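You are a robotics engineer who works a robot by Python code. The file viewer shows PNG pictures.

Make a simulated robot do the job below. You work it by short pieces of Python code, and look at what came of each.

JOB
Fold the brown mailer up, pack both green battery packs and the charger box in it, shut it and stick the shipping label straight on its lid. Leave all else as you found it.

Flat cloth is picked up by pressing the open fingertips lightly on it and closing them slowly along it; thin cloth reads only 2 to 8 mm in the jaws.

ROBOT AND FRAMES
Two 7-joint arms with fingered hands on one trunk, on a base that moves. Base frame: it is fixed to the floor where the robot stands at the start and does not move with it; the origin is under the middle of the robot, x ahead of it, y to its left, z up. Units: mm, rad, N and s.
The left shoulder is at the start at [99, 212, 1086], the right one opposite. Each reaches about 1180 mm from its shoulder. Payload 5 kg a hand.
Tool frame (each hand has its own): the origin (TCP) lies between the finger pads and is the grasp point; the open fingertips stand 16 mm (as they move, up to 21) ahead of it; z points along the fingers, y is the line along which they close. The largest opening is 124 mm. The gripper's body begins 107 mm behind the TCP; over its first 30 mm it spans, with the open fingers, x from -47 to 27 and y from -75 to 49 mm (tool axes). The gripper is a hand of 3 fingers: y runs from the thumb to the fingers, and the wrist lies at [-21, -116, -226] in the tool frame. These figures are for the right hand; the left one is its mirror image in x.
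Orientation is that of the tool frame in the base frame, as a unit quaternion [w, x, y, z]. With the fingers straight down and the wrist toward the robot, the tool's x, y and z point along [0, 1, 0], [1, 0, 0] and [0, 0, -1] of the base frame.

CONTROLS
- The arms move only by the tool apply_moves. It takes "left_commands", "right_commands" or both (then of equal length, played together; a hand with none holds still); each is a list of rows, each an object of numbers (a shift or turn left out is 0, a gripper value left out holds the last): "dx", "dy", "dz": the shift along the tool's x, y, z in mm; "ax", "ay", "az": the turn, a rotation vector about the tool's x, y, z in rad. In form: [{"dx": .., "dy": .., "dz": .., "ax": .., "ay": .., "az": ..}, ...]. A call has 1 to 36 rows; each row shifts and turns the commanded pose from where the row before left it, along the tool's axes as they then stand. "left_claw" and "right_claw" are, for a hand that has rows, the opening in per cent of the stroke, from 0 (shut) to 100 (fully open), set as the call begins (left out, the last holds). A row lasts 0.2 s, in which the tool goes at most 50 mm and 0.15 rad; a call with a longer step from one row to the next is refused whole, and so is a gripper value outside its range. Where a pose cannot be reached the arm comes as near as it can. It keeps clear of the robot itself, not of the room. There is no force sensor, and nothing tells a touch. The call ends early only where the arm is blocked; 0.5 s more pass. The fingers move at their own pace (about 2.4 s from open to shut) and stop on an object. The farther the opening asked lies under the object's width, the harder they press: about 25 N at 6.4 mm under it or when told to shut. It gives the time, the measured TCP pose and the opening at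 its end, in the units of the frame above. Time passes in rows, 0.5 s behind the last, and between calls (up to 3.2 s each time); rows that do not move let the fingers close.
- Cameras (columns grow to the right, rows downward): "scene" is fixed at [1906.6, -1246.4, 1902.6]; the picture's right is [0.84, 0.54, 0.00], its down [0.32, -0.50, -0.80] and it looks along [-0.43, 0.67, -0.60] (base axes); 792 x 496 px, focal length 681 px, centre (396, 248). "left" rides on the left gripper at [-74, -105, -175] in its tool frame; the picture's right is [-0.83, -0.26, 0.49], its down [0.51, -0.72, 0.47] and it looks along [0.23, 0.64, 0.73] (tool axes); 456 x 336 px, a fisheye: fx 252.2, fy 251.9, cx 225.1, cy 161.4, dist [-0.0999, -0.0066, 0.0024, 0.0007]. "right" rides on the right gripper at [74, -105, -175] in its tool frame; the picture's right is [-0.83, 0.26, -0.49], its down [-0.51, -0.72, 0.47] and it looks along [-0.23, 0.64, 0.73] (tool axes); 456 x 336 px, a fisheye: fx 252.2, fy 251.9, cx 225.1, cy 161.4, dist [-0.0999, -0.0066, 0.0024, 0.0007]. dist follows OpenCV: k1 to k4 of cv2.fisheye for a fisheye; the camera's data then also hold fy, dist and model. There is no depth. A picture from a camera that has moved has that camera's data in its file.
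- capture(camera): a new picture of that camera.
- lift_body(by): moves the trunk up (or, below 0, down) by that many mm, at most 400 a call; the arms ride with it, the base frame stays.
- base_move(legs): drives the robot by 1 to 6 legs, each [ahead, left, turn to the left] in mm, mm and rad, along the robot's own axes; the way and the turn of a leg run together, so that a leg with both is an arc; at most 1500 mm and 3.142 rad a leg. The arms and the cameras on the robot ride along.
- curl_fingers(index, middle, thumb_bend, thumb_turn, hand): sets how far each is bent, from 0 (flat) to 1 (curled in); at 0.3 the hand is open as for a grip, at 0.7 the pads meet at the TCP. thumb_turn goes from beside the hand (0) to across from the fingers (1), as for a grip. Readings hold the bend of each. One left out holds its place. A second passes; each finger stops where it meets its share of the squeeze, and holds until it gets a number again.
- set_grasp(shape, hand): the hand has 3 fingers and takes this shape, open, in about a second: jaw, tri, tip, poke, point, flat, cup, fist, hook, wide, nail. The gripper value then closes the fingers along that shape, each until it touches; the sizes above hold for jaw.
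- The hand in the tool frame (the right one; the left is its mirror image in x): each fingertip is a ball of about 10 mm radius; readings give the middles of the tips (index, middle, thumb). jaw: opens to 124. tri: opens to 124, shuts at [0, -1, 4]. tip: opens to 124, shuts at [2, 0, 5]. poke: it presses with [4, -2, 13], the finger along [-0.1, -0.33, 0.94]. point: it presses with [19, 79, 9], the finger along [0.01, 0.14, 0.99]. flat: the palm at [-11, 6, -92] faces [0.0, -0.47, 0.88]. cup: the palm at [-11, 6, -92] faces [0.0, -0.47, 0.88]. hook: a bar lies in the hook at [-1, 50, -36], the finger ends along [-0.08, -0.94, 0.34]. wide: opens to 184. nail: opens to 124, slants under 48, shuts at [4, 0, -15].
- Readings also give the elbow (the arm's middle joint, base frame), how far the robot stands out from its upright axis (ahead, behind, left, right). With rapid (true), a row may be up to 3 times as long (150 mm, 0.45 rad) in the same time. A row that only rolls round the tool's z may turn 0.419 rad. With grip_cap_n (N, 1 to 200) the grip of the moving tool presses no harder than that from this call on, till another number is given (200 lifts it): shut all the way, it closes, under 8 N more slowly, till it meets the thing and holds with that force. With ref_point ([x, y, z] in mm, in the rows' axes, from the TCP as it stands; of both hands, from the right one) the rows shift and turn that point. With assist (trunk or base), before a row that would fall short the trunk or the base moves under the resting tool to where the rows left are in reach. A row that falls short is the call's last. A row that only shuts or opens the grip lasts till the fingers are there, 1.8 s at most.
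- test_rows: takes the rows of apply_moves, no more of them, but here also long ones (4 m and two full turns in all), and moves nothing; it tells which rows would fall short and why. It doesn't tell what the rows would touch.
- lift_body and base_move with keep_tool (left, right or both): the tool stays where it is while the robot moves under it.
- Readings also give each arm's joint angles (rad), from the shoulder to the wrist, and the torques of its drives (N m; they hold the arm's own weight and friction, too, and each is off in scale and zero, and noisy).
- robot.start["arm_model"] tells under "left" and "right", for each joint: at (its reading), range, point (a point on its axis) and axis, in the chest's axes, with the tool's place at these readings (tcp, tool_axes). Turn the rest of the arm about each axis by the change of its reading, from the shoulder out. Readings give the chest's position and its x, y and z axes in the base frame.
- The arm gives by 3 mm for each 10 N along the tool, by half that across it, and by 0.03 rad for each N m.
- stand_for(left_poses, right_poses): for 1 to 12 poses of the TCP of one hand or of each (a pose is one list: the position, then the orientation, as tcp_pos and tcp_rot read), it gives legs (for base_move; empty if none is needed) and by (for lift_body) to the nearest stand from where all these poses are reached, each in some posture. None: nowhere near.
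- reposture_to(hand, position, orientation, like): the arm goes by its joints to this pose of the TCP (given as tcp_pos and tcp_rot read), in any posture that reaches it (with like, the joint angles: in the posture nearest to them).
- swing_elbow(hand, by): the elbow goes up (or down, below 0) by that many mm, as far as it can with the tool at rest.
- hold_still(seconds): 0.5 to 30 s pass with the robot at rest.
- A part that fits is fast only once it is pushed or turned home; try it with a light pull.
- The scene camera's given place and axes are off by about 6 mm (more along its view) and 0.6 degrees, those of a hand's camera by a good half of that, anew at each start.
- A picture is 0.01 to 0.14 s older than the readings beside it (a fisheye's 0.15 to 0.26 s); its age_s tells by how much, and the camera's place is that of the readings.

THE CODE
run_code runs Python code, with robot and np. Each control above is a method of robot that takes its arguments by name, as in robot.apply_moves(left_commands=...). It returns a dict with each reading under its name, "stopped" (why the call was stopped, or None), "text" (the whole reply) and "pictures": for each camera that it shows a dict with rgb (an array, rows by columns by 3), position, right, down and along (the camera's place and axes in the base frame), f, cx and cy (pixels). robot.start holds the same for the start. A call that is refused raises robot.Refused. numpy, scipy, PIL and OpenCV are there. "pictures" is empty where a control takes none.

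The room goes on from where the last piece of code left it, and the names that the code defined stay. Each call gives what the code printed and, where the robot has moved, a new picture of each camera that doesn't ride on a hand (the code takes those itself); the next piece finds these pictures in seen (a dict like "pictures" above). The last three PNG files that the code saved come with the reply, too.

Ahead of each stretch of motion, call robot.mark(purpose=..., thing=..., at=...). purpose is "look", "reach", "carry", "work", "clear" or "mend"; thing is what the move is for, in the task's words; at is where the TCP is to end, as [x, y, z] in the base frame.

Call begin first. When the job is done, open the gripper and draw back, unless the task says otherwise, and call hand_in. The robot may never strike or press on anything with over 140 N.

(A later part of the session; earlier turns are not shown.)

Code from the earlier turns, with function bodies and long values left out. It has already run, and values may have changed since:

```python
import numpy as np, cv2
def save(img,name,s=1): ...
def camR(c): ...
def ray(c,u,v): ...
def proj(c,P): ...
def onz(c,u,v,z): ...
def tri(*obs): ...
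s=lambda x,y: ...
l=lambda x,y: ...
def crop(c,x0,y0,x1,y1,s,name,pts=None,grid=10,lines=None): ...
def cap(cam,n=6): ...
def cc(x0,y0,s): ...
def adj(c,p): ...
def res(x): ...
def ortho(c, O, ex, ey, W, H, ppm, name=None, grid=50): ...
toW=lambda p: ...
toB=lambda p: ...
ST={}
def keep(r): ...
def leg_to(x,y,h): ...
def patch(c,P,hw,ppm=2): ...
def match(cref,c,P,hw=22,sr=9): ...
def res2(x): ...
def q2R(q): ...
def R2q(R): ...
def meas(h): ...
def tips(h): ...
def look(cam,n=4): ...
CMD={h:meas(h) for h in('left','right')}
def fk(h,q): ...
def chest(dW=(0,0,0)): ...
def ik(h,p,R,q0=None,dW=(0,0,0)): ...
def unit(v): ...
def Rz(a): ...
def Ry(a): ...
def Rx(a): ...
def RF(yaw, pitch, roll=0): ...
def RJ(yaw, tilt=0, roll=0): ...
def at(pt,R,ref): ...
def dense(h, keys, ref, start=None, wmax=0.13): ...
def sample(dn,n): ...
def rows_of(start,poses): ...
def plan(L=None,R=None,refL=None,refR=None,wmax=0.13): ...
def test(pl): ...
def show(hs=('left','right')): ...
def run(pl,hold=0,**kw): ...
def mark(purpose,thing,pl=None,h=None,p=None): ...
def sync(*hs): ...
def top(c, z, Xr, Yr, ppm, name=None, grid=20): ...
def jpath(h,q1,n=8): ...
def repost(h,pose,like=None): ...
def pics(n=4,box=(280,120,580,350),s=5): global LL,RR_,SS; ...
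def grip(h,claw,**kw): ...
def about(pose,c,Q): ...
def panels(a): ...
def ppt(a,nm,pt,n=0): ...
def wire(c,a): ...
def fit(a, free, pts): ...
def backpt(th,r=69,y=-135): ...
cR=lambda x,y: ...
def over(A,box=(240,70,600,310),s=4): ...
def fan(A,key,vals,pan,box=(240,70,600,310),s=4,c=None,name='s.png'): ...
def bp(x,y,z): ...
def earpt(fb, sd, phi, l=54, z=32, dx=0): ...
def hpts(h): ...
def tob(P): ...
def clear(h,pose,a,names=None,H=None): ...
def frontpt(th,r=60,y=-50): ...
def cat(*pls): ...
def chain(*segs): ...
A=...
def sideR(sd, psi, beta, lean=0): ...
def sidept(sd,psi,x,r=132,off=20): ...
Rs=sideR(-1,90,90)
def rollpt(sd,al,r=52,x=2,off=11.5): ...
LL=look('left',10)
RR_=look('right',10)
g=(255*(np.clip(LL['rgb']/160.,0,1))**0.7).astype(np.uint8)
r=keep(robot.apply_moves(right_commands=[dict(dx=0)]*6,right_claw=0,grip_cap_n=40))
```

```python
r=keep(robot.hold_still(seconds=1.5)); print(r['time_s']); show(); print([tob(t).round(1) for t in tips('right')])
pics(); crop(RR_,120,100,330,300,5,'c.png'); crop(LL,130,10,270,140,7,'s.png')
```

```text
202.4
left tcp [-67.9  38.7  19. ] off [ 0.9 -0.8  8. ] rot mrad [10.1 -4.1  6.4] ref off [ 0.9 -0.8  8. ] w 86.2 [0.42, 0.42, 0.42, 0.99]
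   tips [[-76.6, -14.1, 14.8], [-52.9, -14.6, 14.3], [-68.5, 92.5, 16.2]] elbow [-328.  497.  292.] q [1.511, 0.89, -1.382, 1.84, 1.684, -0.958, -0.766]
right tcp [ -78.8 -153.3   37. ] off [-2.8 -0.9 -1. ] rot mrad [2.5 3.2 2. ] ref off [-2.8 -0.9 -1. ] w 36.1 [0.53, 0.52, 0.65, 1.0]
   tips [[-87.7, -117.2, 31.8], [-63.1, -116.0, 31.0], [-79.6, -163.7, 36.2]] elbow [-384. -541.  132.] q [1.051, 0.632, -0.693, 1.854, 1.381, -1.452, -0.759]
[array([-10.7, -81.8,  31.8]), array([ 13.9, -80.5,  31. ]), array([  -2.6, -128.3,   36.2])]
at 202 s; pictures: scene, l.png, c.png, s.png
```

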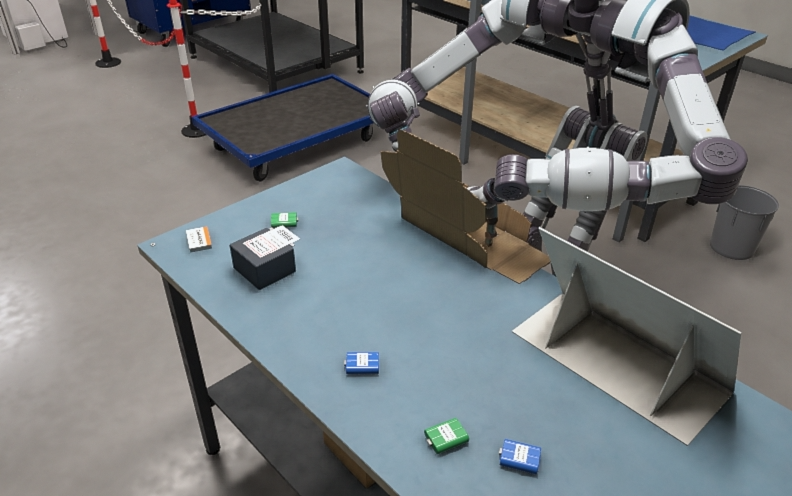

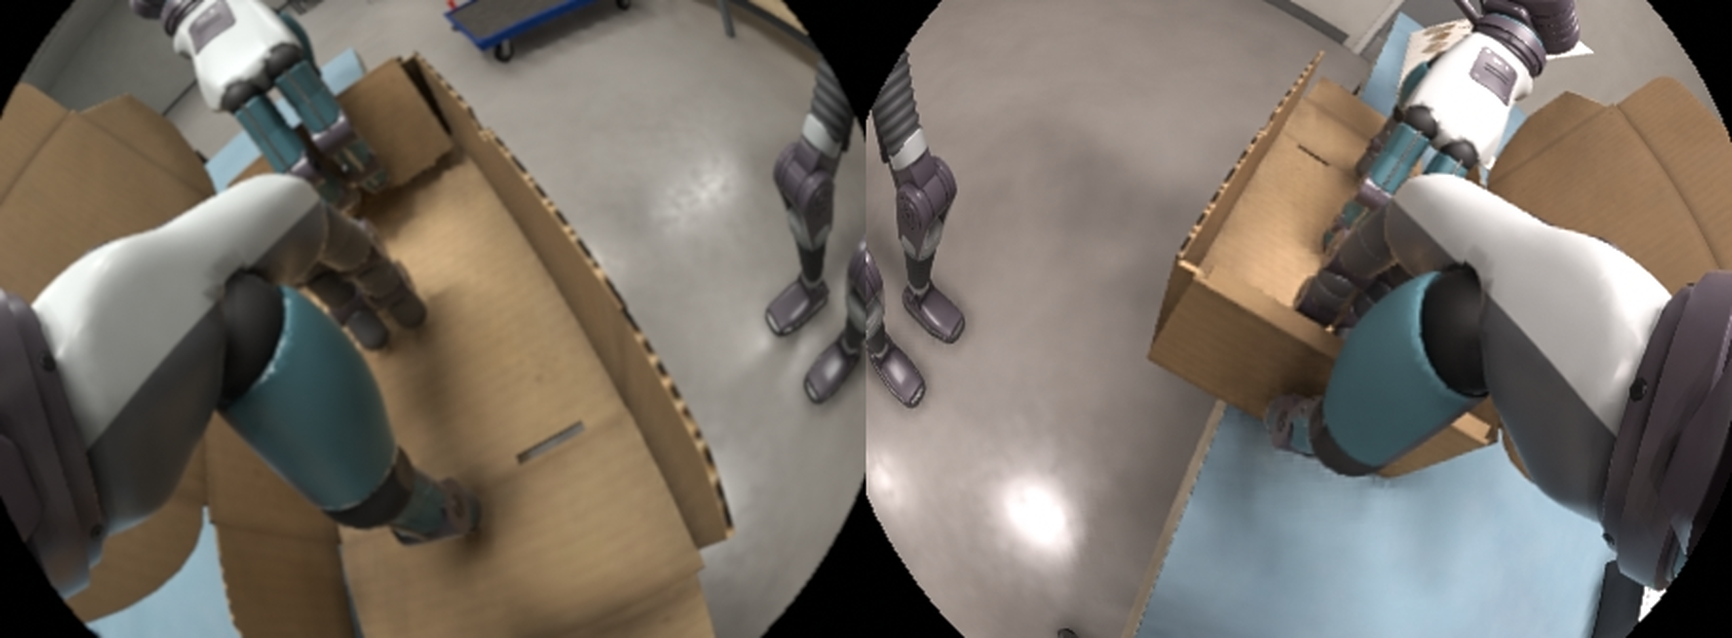

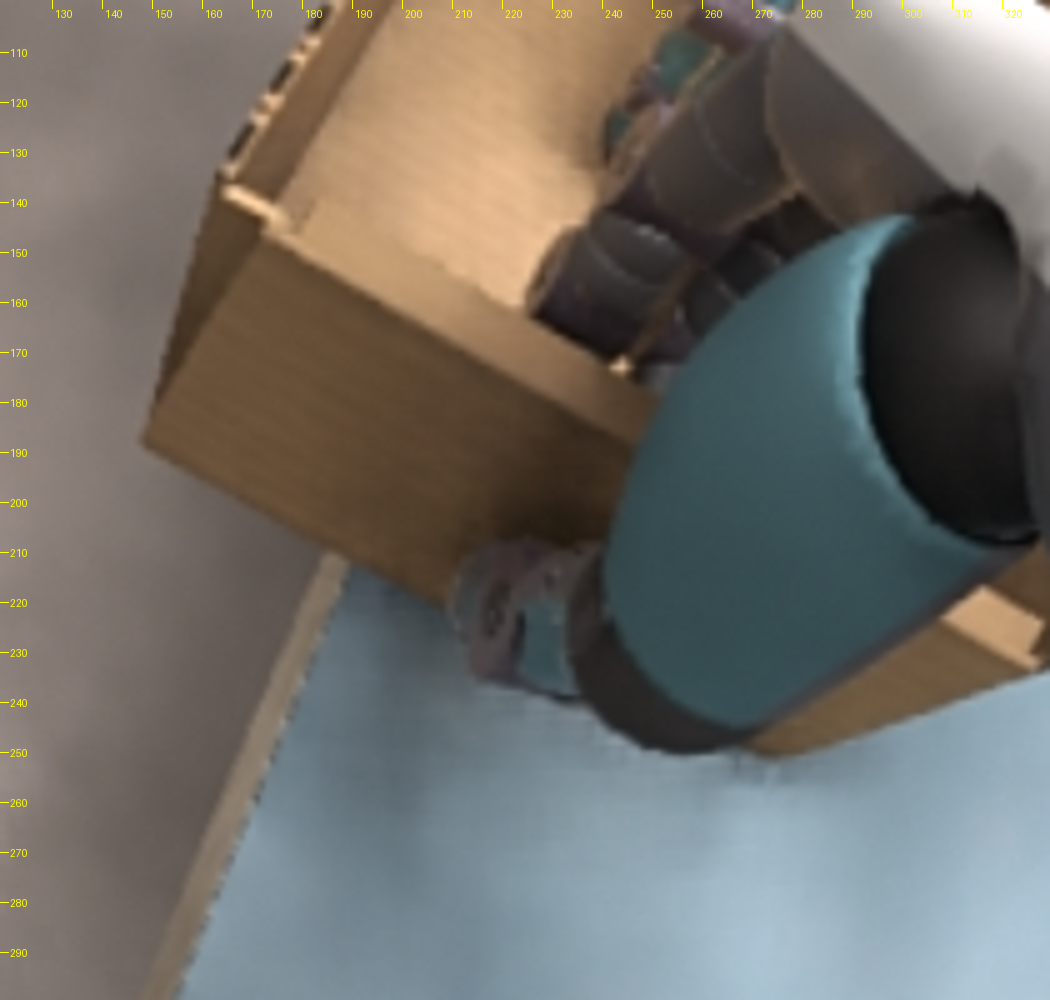

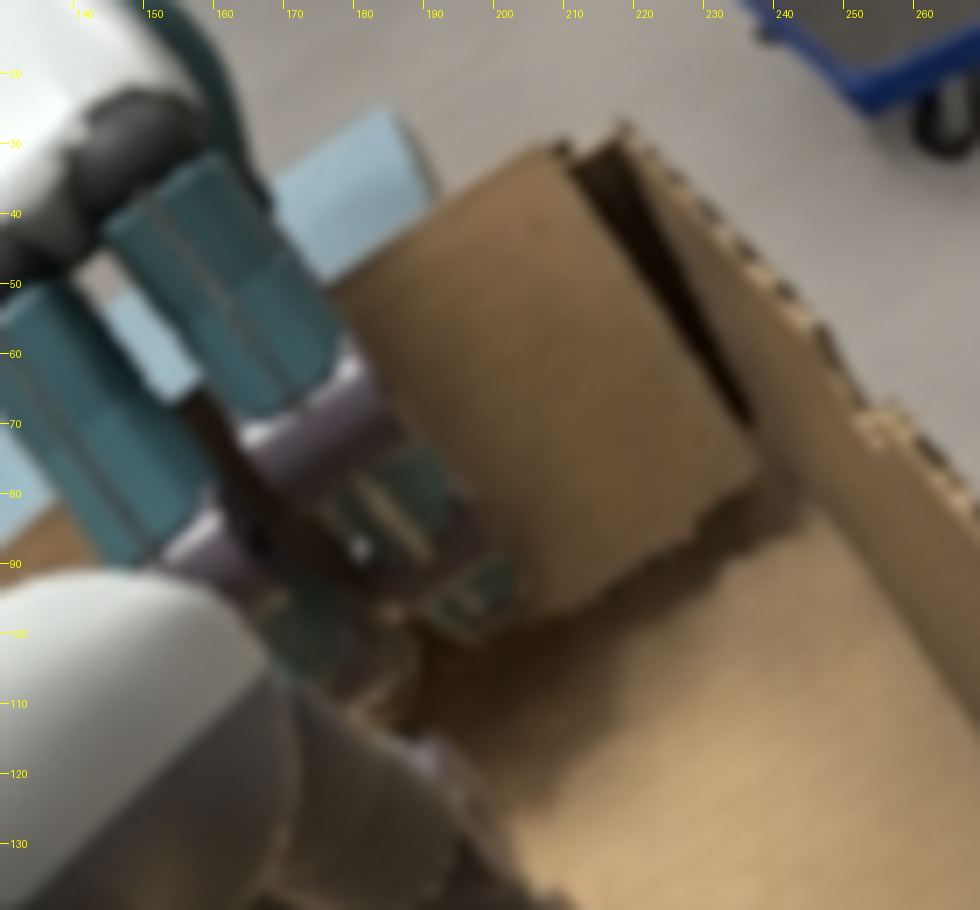

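```python
LL=look('left',12); RR_=look('right',12)
def enh(c,box,s,name,lo=None,hi=None,lines=None,pts=None,grid=5):
    x0,y0,x1,y1=box; a=c['rgb'].astype(float); g=a[y0:y1,x0:x1].mean(2); lo=np.percentile(g,1) if lo is None else lo; hi=np.percentile(g,99) if hi is None else hi
    crop(np.clip((a-lo)/(hi-lo)*235+10,0,255).astype(np.uint8),*box,s,name,lines=lines,pts=pts,grid=grid)
enh(LL,(195,20,255,110),12,'s.png',lo=10,hi=150); enh(RR_,(155,125,235,180),14,'c.png',lo=110,hi=215)
print('free corner',[ (tob(toW(p)).round(1),e) for p,e in [tri((LL,237,77),(RR_,183,139.5))]])
print('top corner',[ (tob(toW(p)).round(1),e) for p,e in [tri((LL,208,31),(RR_,177.5,145.5))]])
print('front wall top corner',[ (tob(toW(p)).round(1),e) for p,e in [tri((LL,218,28),(RR_,164,135))]])
```

```text
free corner [(array([-65.9, -64.3,  26.3]), [0.0, 0.0])]
top corner [(array([ -70.1, -115.3,   77.2]), [0.1, 0.1])]
front wall top corner [(array([ -82.4, -111.5,   74.8]), [0.1, 0.1])]
at 202 s; pictures: s.png, c.png
```

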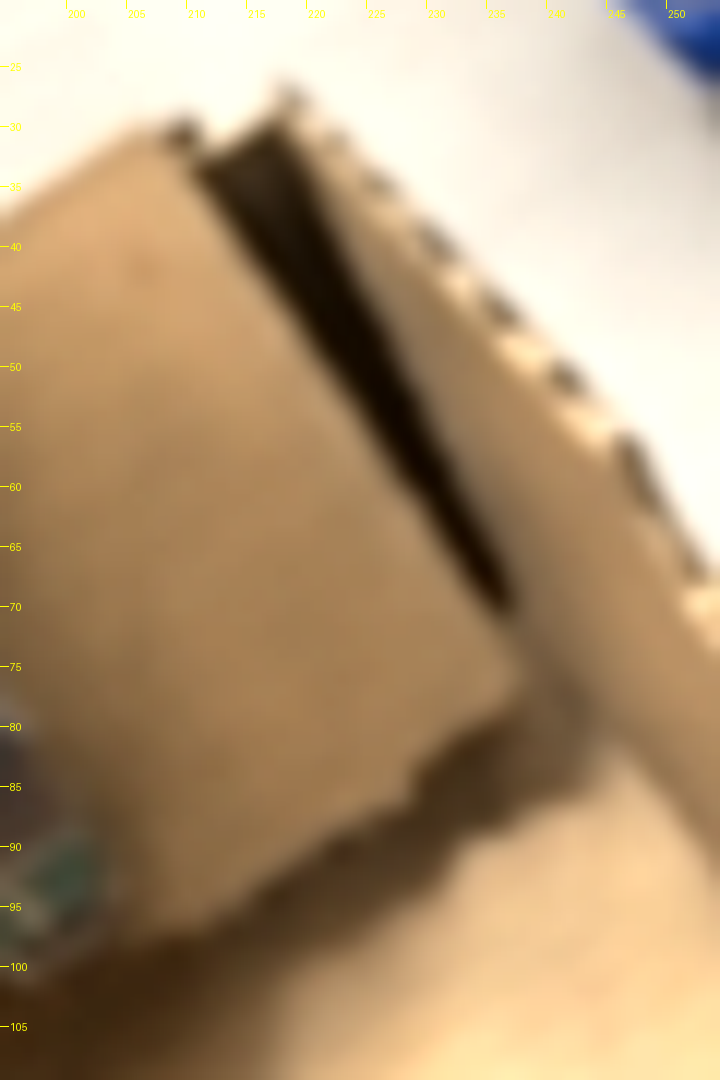

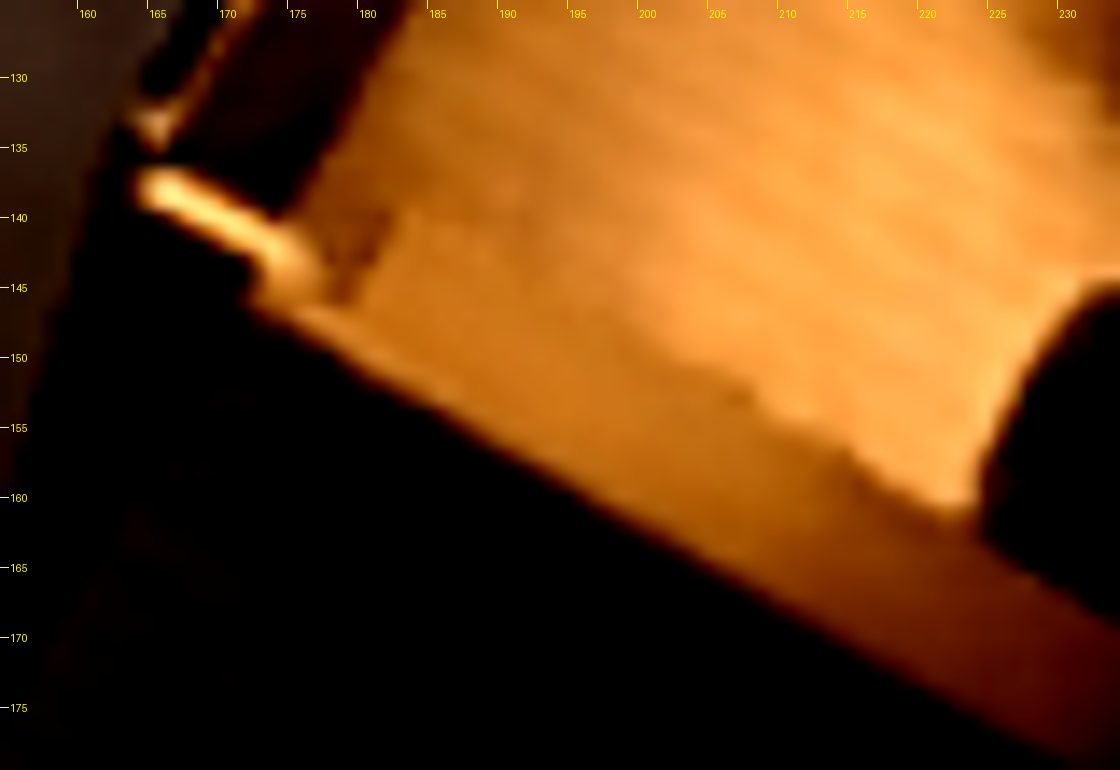

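```python
r=keep(robot.curl_fingers(index=0.72,middle=0.72,hand='right')); print(r['time_s'],[ln for ln in r['text'].split('\n') if ln.split(':')[0] not in r]); show(['right']); print([tob(t).round(1) for t in tips('right')])
pics(); crop(RR_,120,100,330,300,5,'c.png'); crop(LL,130,10,270,140,7,'s.png')
```

```text
203.2 []
right tcp [ -79.3 -154.5   37.9] off [-3.2 -2.1 -0.1] rot mrad [14.   1.7  4.8] ref off [-3.2 -2.1 -0.1] w 33.2 [0.51, 0.51, 0.65, 1.0]
   tips [[-88.7, -117.9, 31.6], [-63.2, -117.5, 31.4], [-80.4, -165.0, 35.8]] elbow [-385. -538.  132.] q [1.049, 0.634, -0.688, 1.854, 1.388, -1.447, -0.766]
[array([-11.7, -82.5,  31.6]), array([ 13.8, -82. ,  31.4]), array([  -3.4, -129.6,   35.8])]
at 203 s; pictures: scene, l.png, c.png, s.png
```

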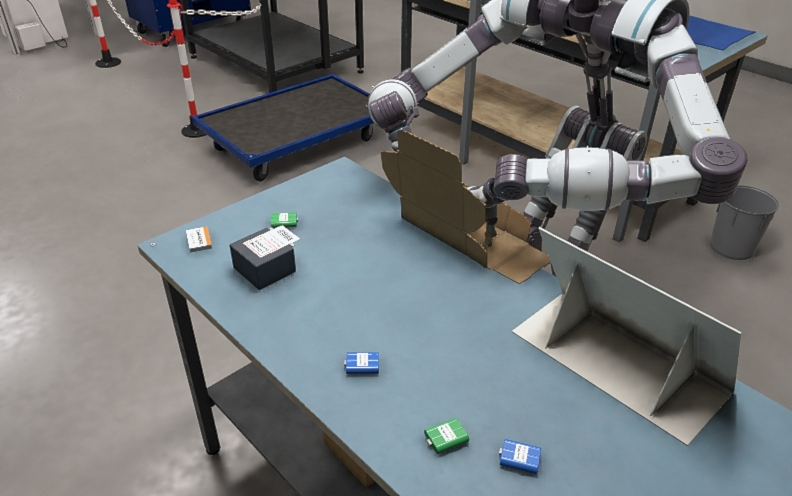

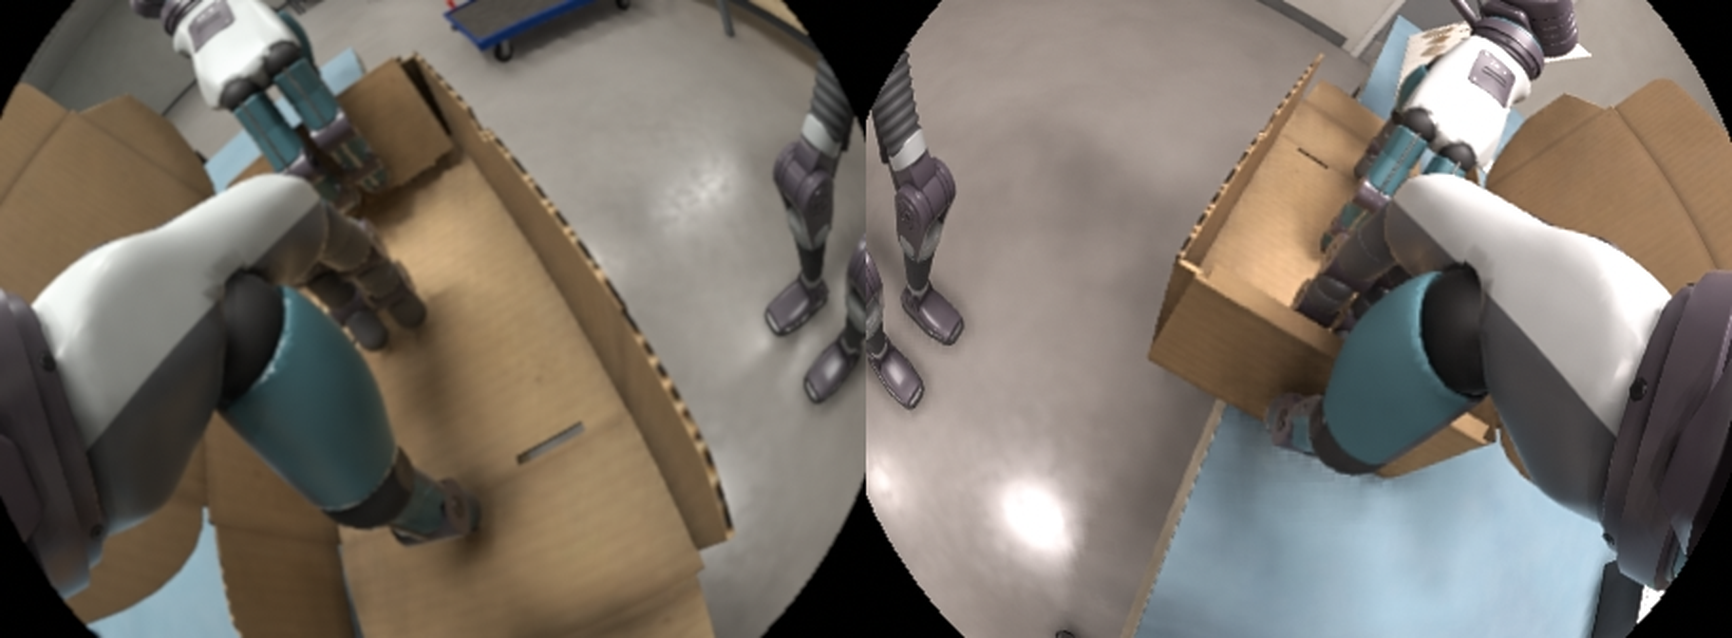

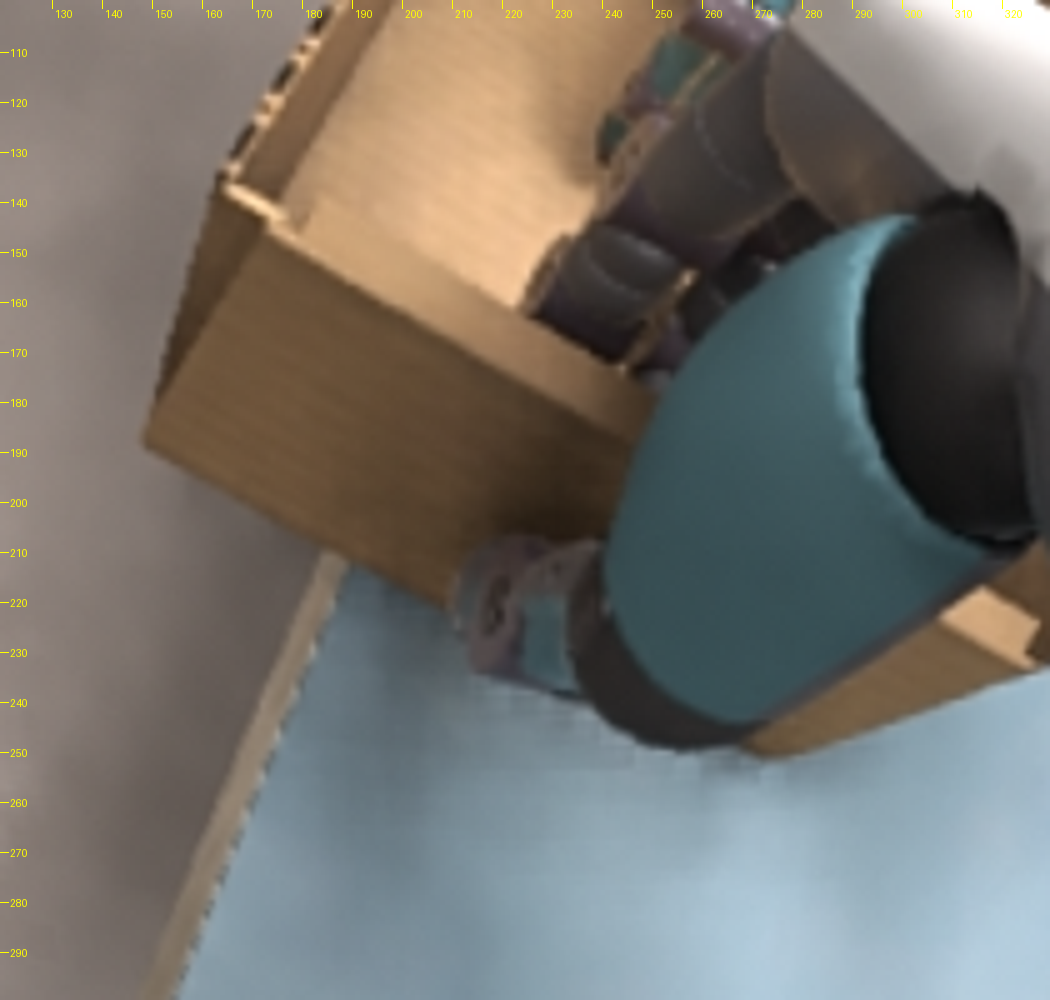

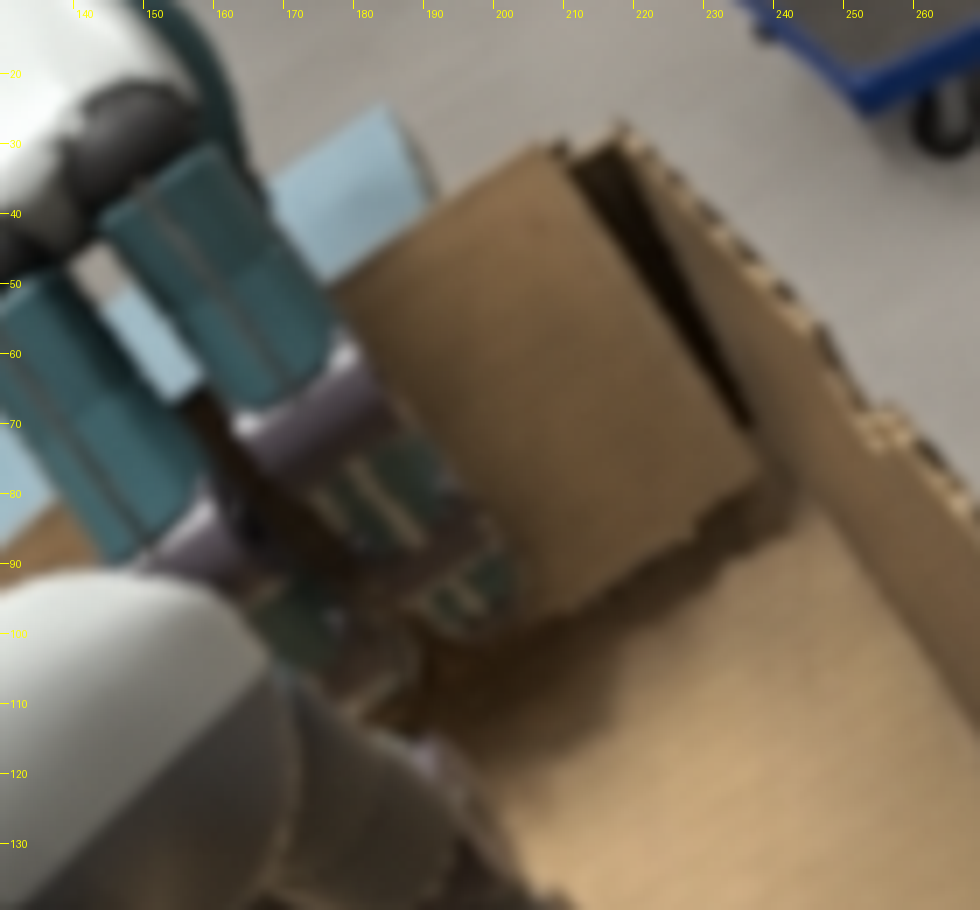

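```python
for nm,uv in (('a113',(255.5,103)),('a135',(250.5,90.5)),('a146',(246,87)),('now',(243.5,85)),('tabshadow',(231,93)),('tabcorner',(228,87)),('corner',(237.5,77))):
    print(nm,tob(toW(onz(LL,*uv,850))).round(1))
print(tob(toW(LL['position'])),tob(toW(RR_['position'])))
print(ST['right_joint torques'],ST['left_joint torques'])
LL=look('left',16)
enh(LL,(185,60,255,125),15,'s.png',lo=20,hi=150)
top(LL,0,(A['x']-90,A['x']+40),(A['y']-135,A['y']-20),8,'c.png',grid=10)
```

```text
a113 [-66.3 -36.9   0. ]
a135 [-69.4 -61.6   0. ]
a146 [-67.1 -72.5   0. ]
now [-65.8 -79.    0. ]
tabshadow [-46.8 -78.7   0. ]
tabcorner [-47.1 -93.9   0. ]
corner [ -65.  -102.1    0. ]
[-69.6 179.6 188. ] [ -76.1 -230.1  214.5]
[32.48, 8.99, 13.23, 8.65, 0.95, 0.91, 0.22] [32.46, 10.09, 14.14, 5.35, -0.77, 0.33, -0.31]
at 203 s; pictures: s.png, c.png
```

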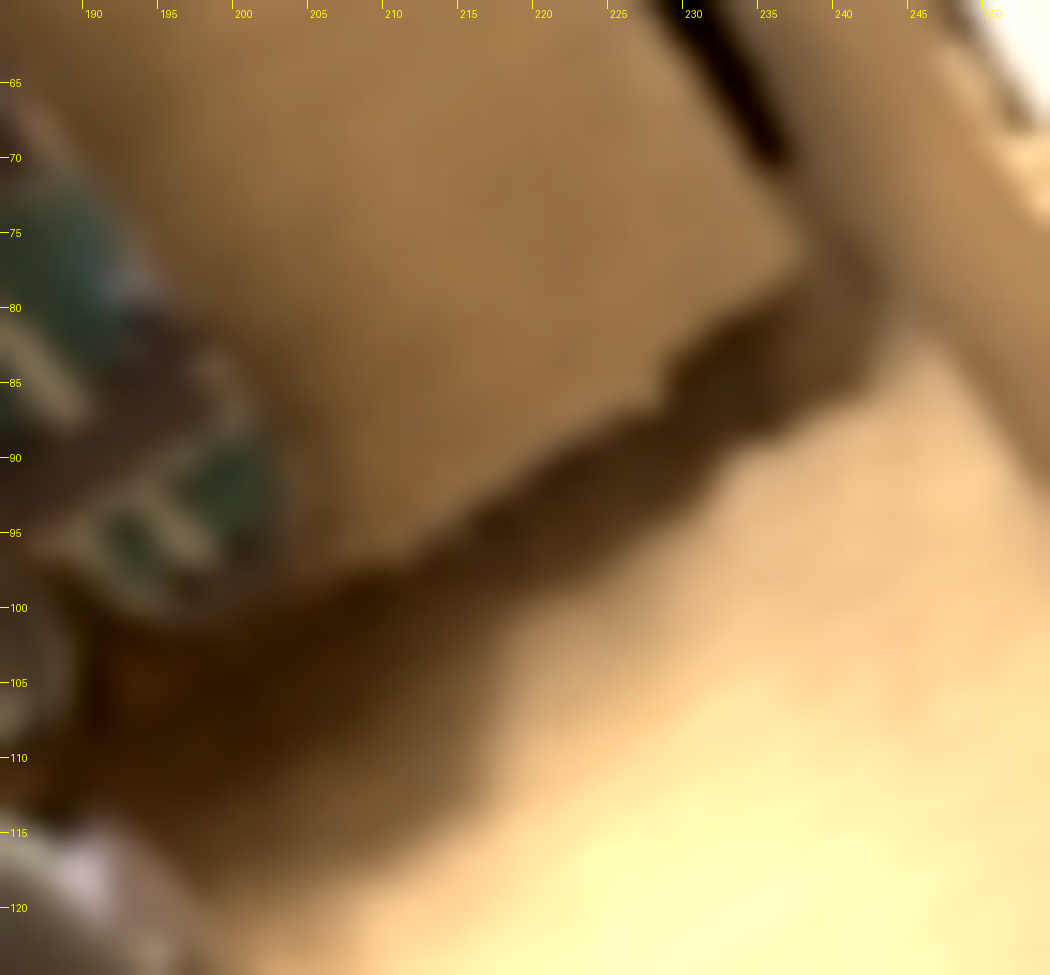

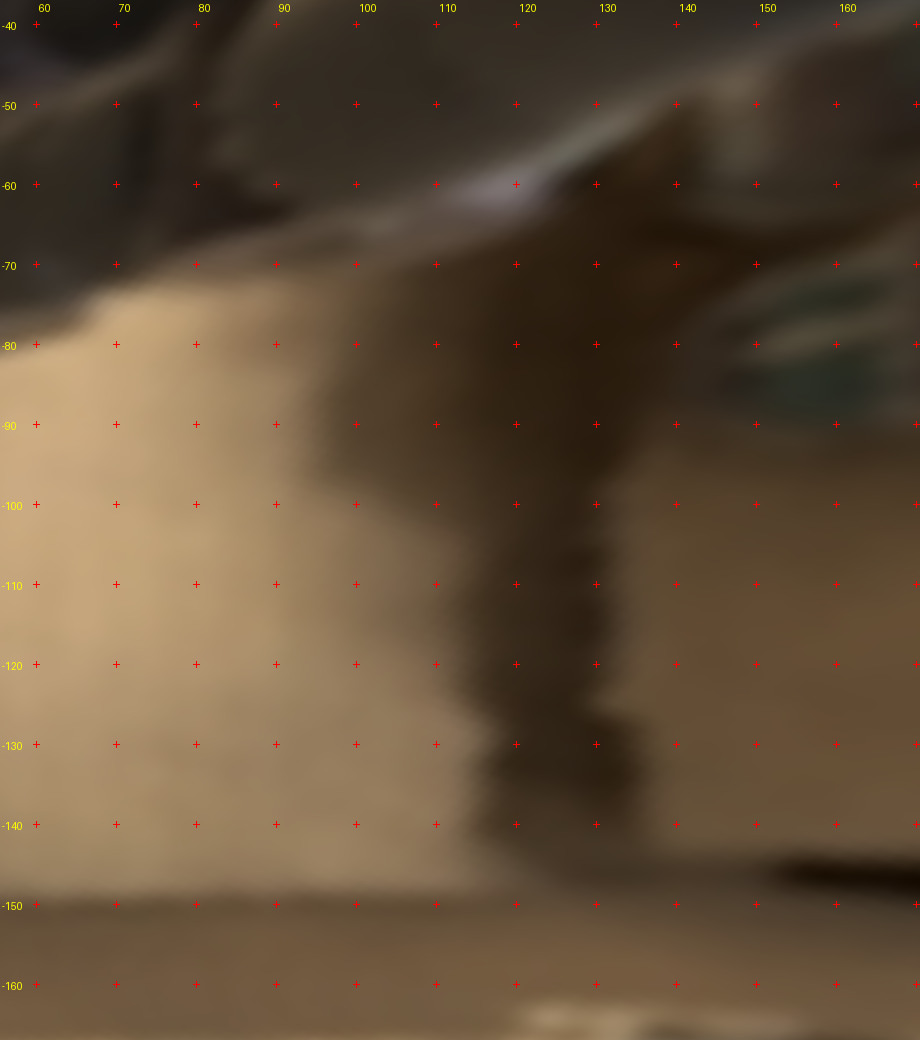

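```python
pl=plan(R=[(bp(2,-118,23),Rs,2)])
mark('work','inner right side wall of the mailer',pl); r=run(pl,hold=2,right_claw=0,grip_cap_n=200); print([tob(t).round(1) for t in tips('right')])
pics(); crop(RR_,120,100,330,300,5,'c.png'); crop(LL,130,10,270,140,7,'s.png')
```

```text
t 205.7 rows 10
right tcp [ -78.7 -151.    35.3] off [-3.7  2.4 12.3] rot mrad [18.4  0.9  4.8] ref off [-3.7  2.4 12.3] w 29.9 [0.55, 0.56, 0.65, 1.0]
   tips [[-87.9, -120.1, 30.6], [-63.0, -119.2, 31.7], [-79.4, -162.7, 33.3]] elbow [-386. -540.  133.] q [1.045, 0.63, -0.691, 1.847, 1.386, -1.442, -0.773]
[array([-10.9, -84.7,  30.6]), array([ 14. , -83.8,  31.7]), array([  -2.3, -127.3,   33.3])]
at 206 s; pictures: scene, l.png, c.png, s.png
```

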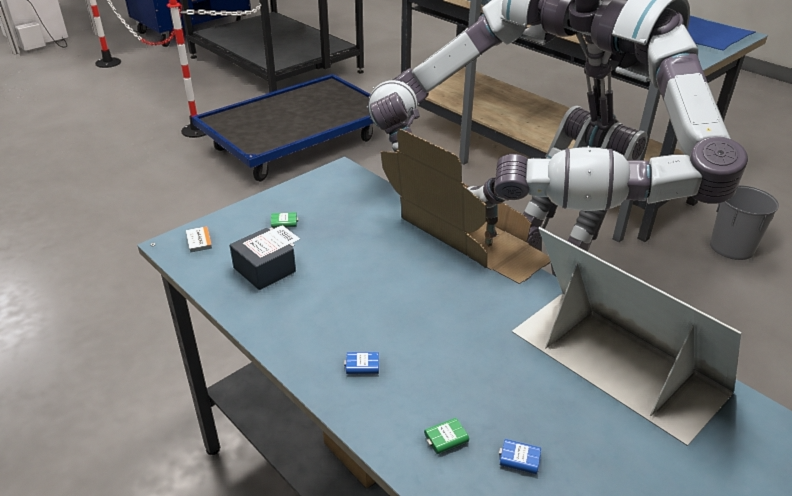

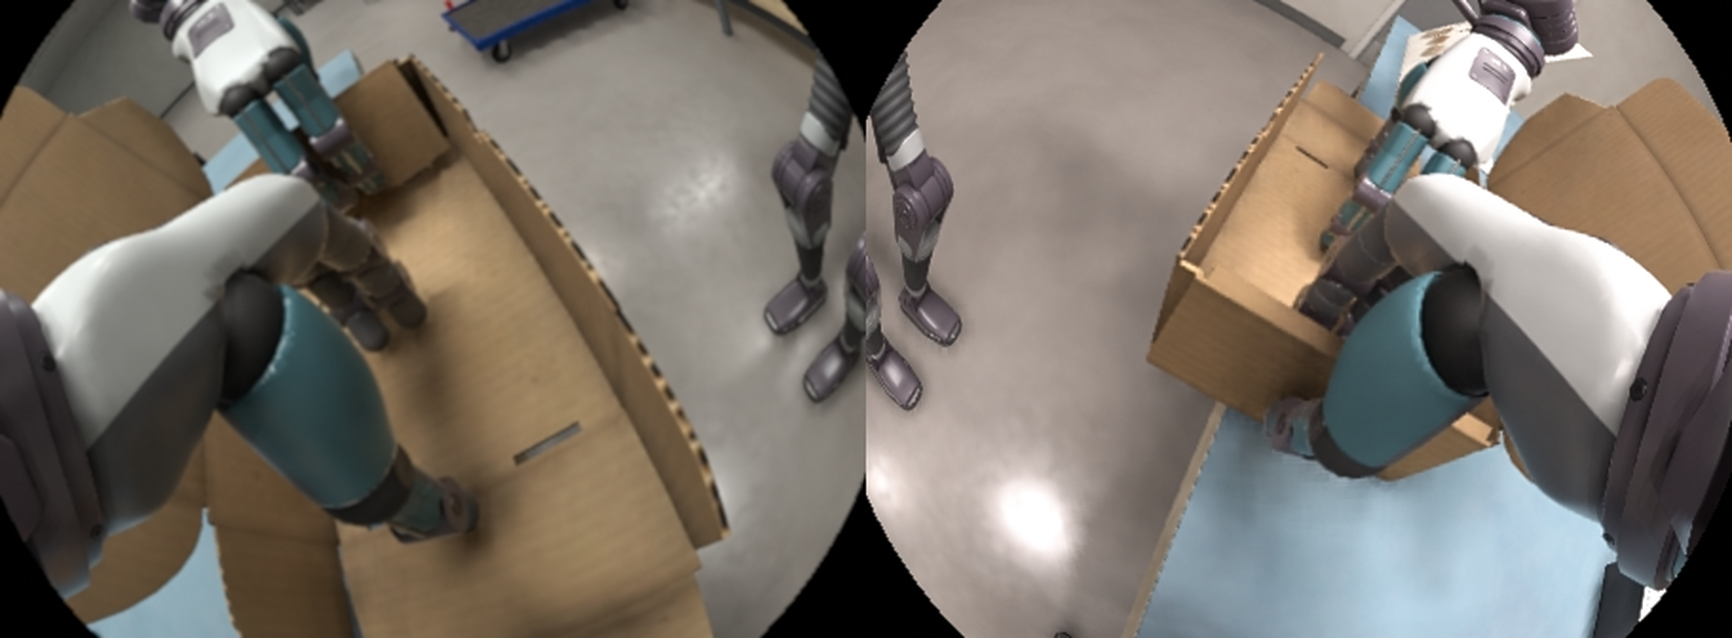

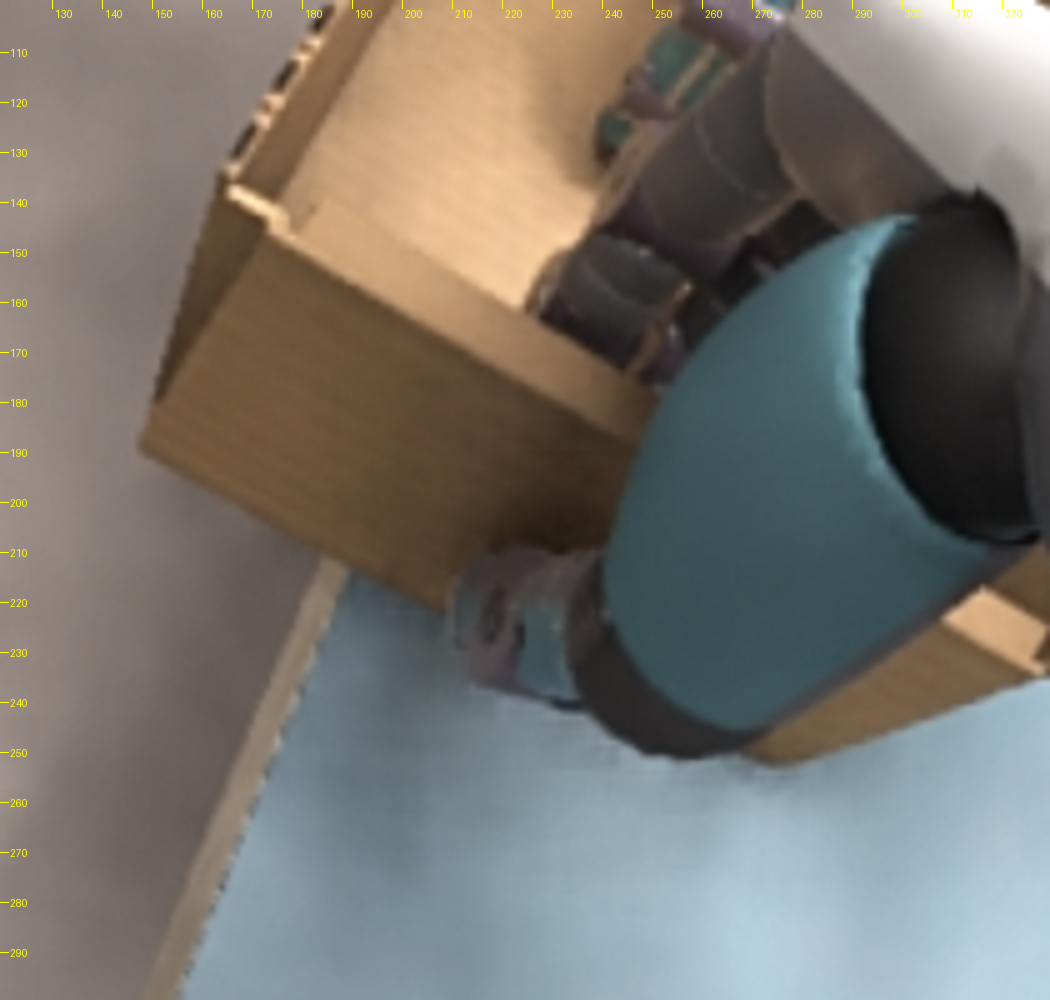

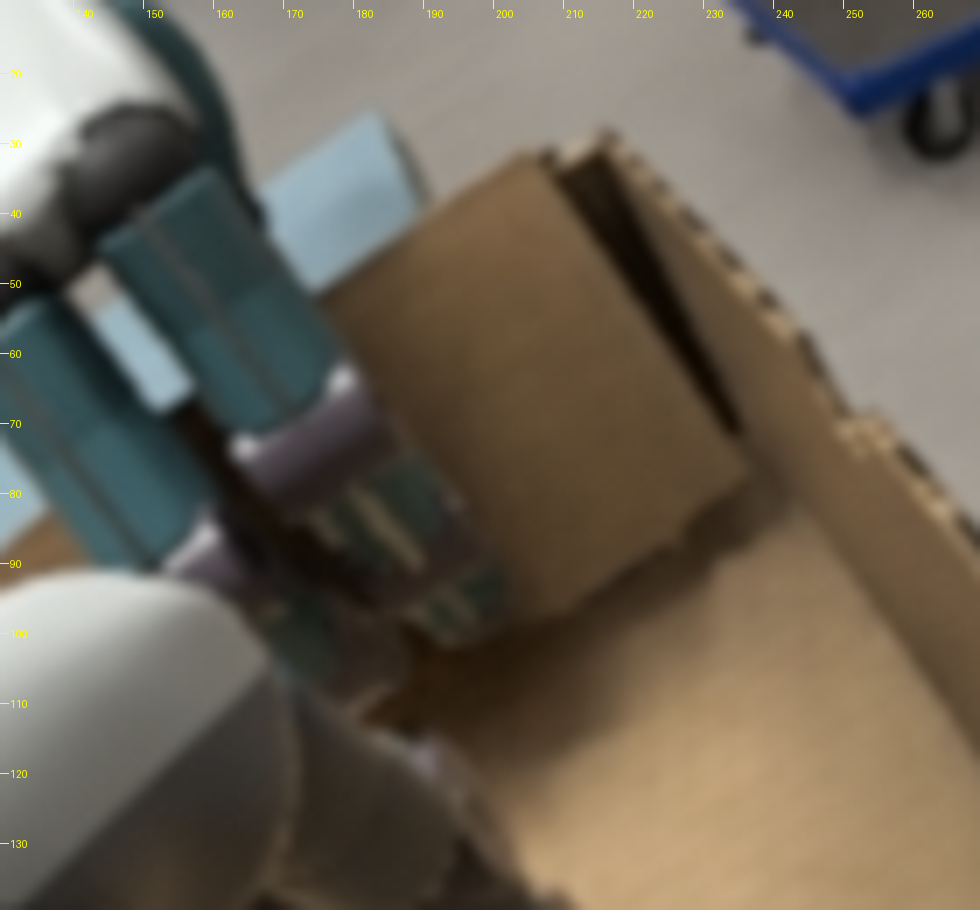

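```python
LL=look('left',10); RR_=look('right',10); SS=look('scene',8)
over(dict(A,OR=90,IR=158)); enh(RR_,(270,170,370,270),10,'c.png')
```

```text
at 206 s; pictures: s.png, l.png, c.png
```

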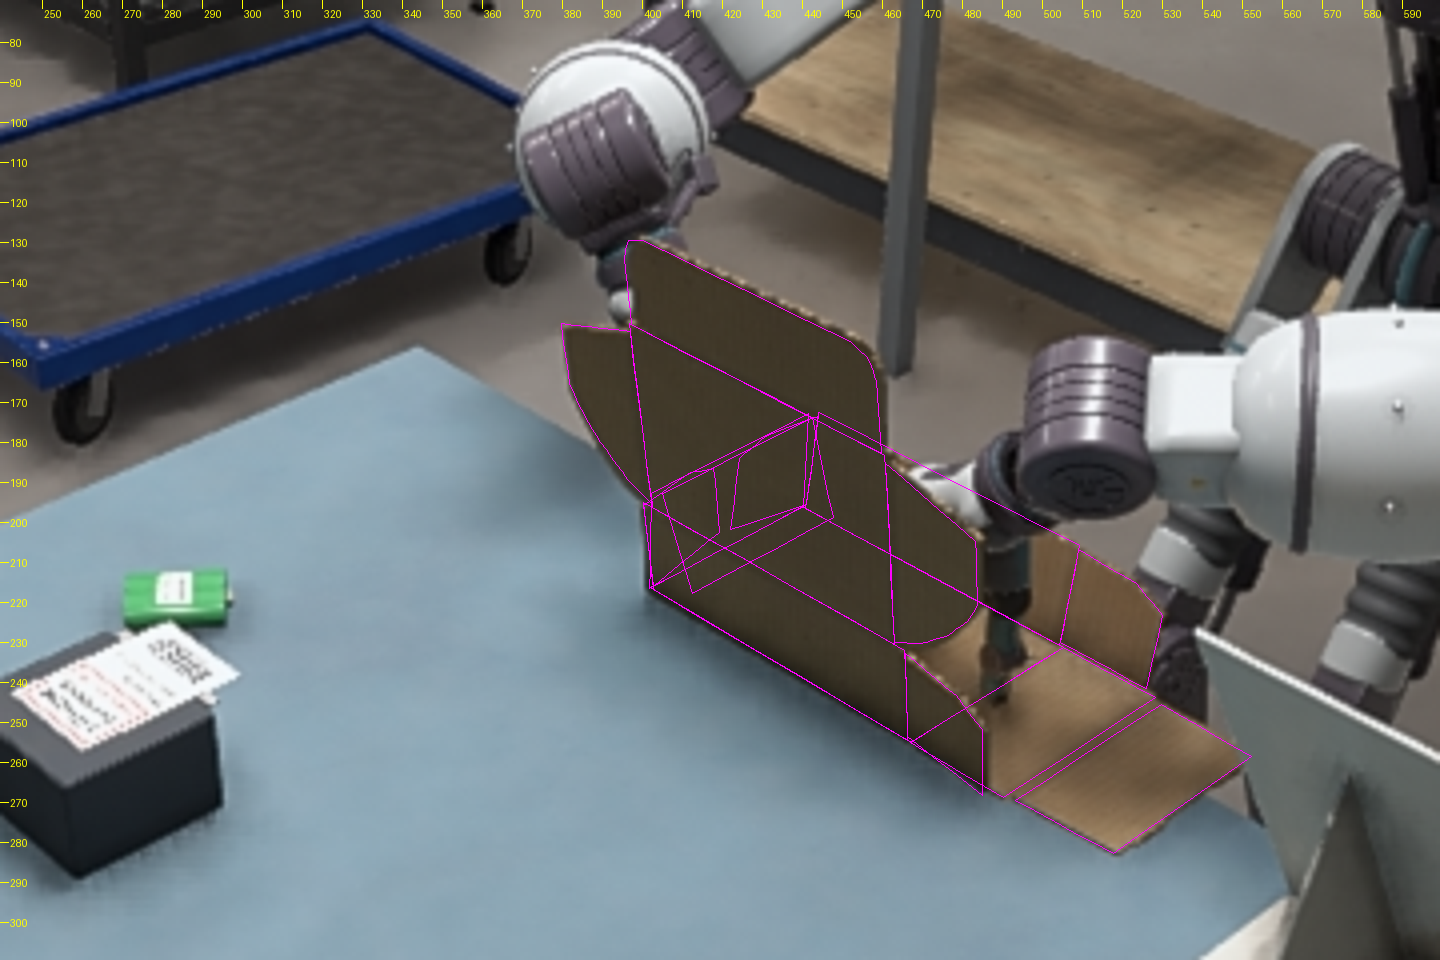

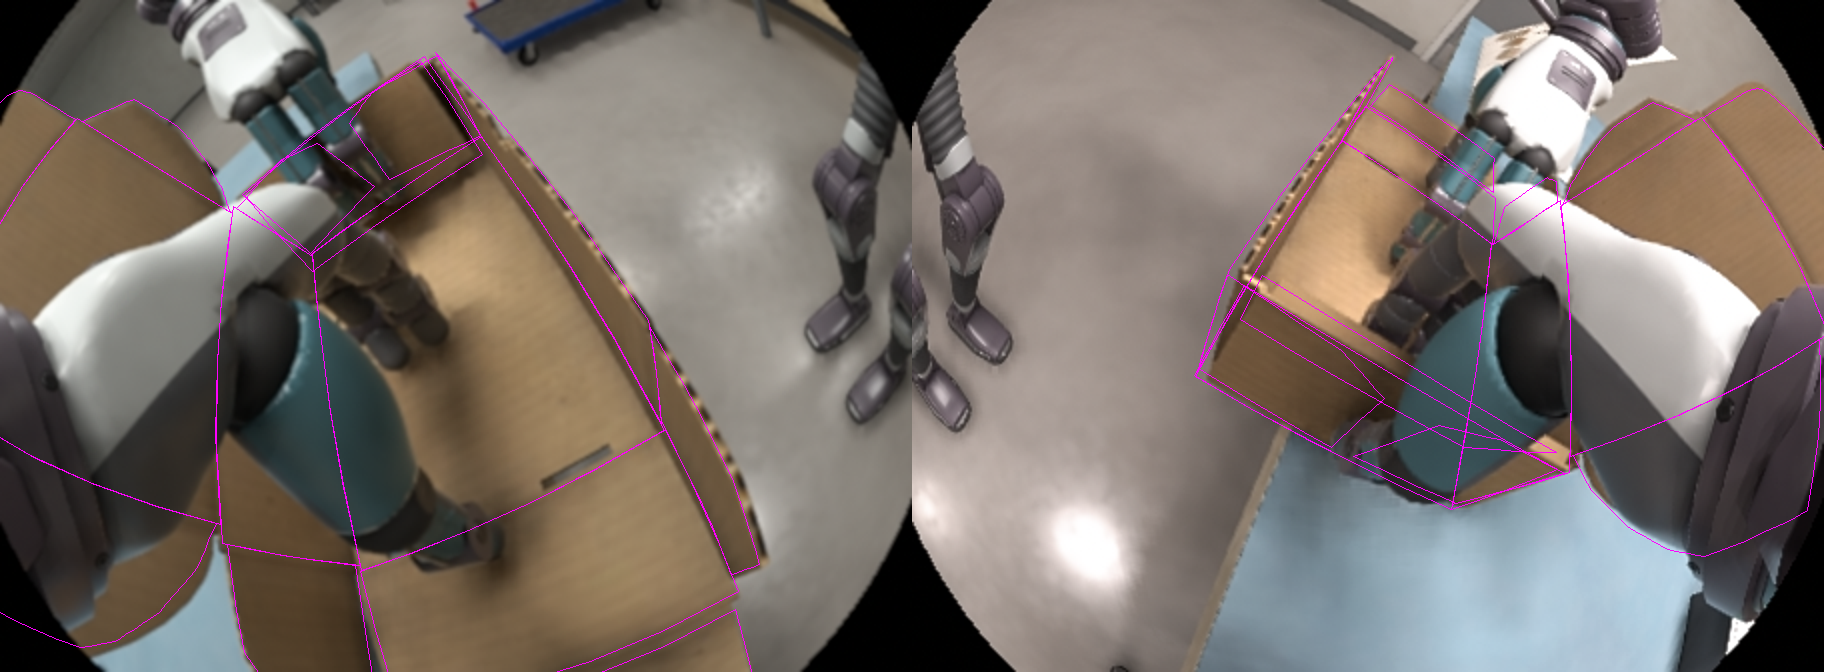

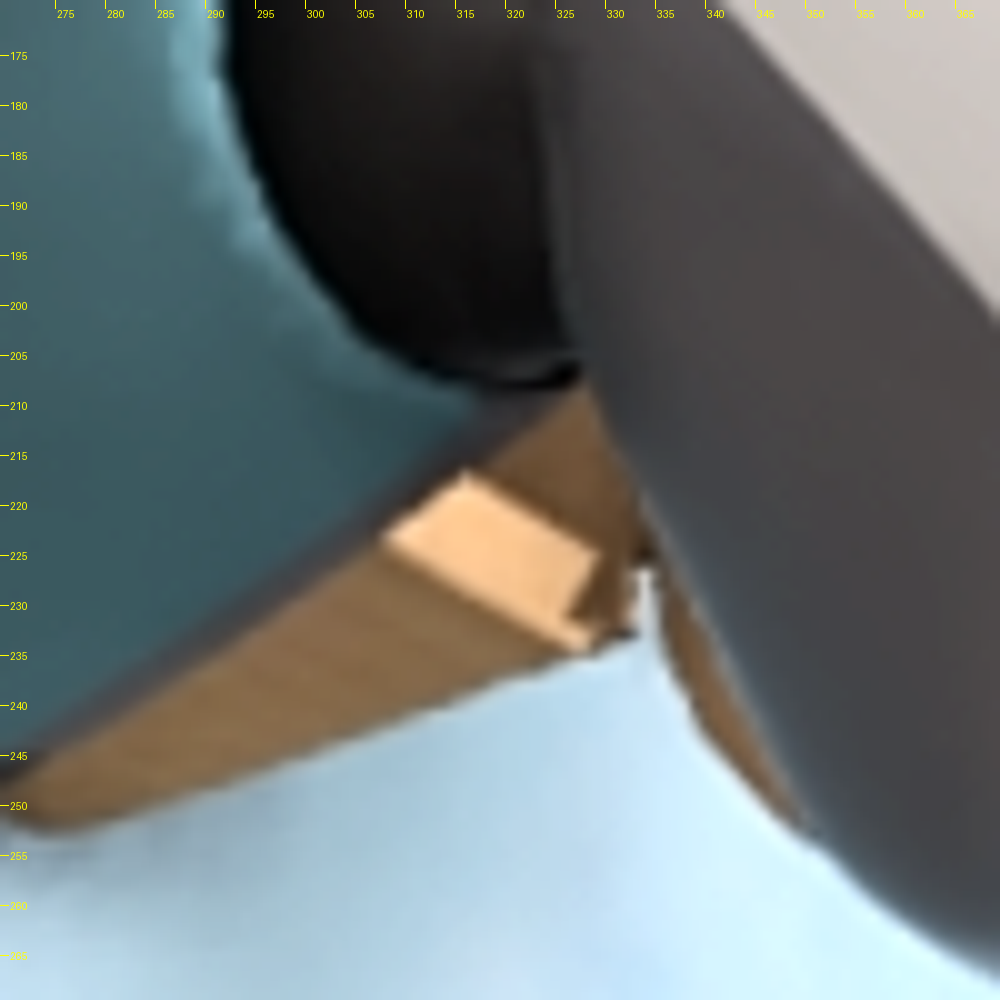

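```python
for nm,uv in (('back outer corner',(327.5,235)),('back outer-wall top inner',(329,232.8)),('strip near corner',(325.6,231)),('strip far corner',(329.3,224.7)),('far edge',(316,216.7)),('near edge',(308,223.5)),
              ('front outer corner',(171.7,146.2)),('front strip far corner',(183.2,139.7)),('front strip near',(179,146)),('ear top a',(165.5,138)),('ear top b',(175,143))):
    print(nm,tob(toW(onz(RR_,*uv,850+77))).round(1))
for uv in ((147,189),(208,222),(274,252.5)): print('bottom',tob(toW(onz(RR_,*uv,850-1))).round(1))
enh(RR_,(140,115,220,195),13,'c.png',lo=40,hi=220); enh(LL,(185,15,235,65),20,'s.png',lo=15,hi=150)
```

```text
back outer corner [  84.1 -118.1   77. ]
back outer-wall top inner [  86.2 -114.9   77. ]
strip near corner [  80.8 -115.1   77. ]
strip far corner [  86.  -106.1   77. ]
far edge [  65.7 -106.3   77. ]
near edge [  55.9 -117.8   77. ]
front outer corner [ -72.1 -120.6   77. ]
front strip far corner [ -67.3 -110.1   77. ]
front strip near [ -67.7 -117.    77. ]
ear top a [ -78.7 -117.2   77. ]
ear top b [ -71.2 -116.6   77. ]
bottom [ -70.9 -117.8   -1. ]
bottom [  -3.1 -116.8   -1. ]
bottom [  83.3 -115.3   -1. ]
at 206 s; pictures: c.png, s.png
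```

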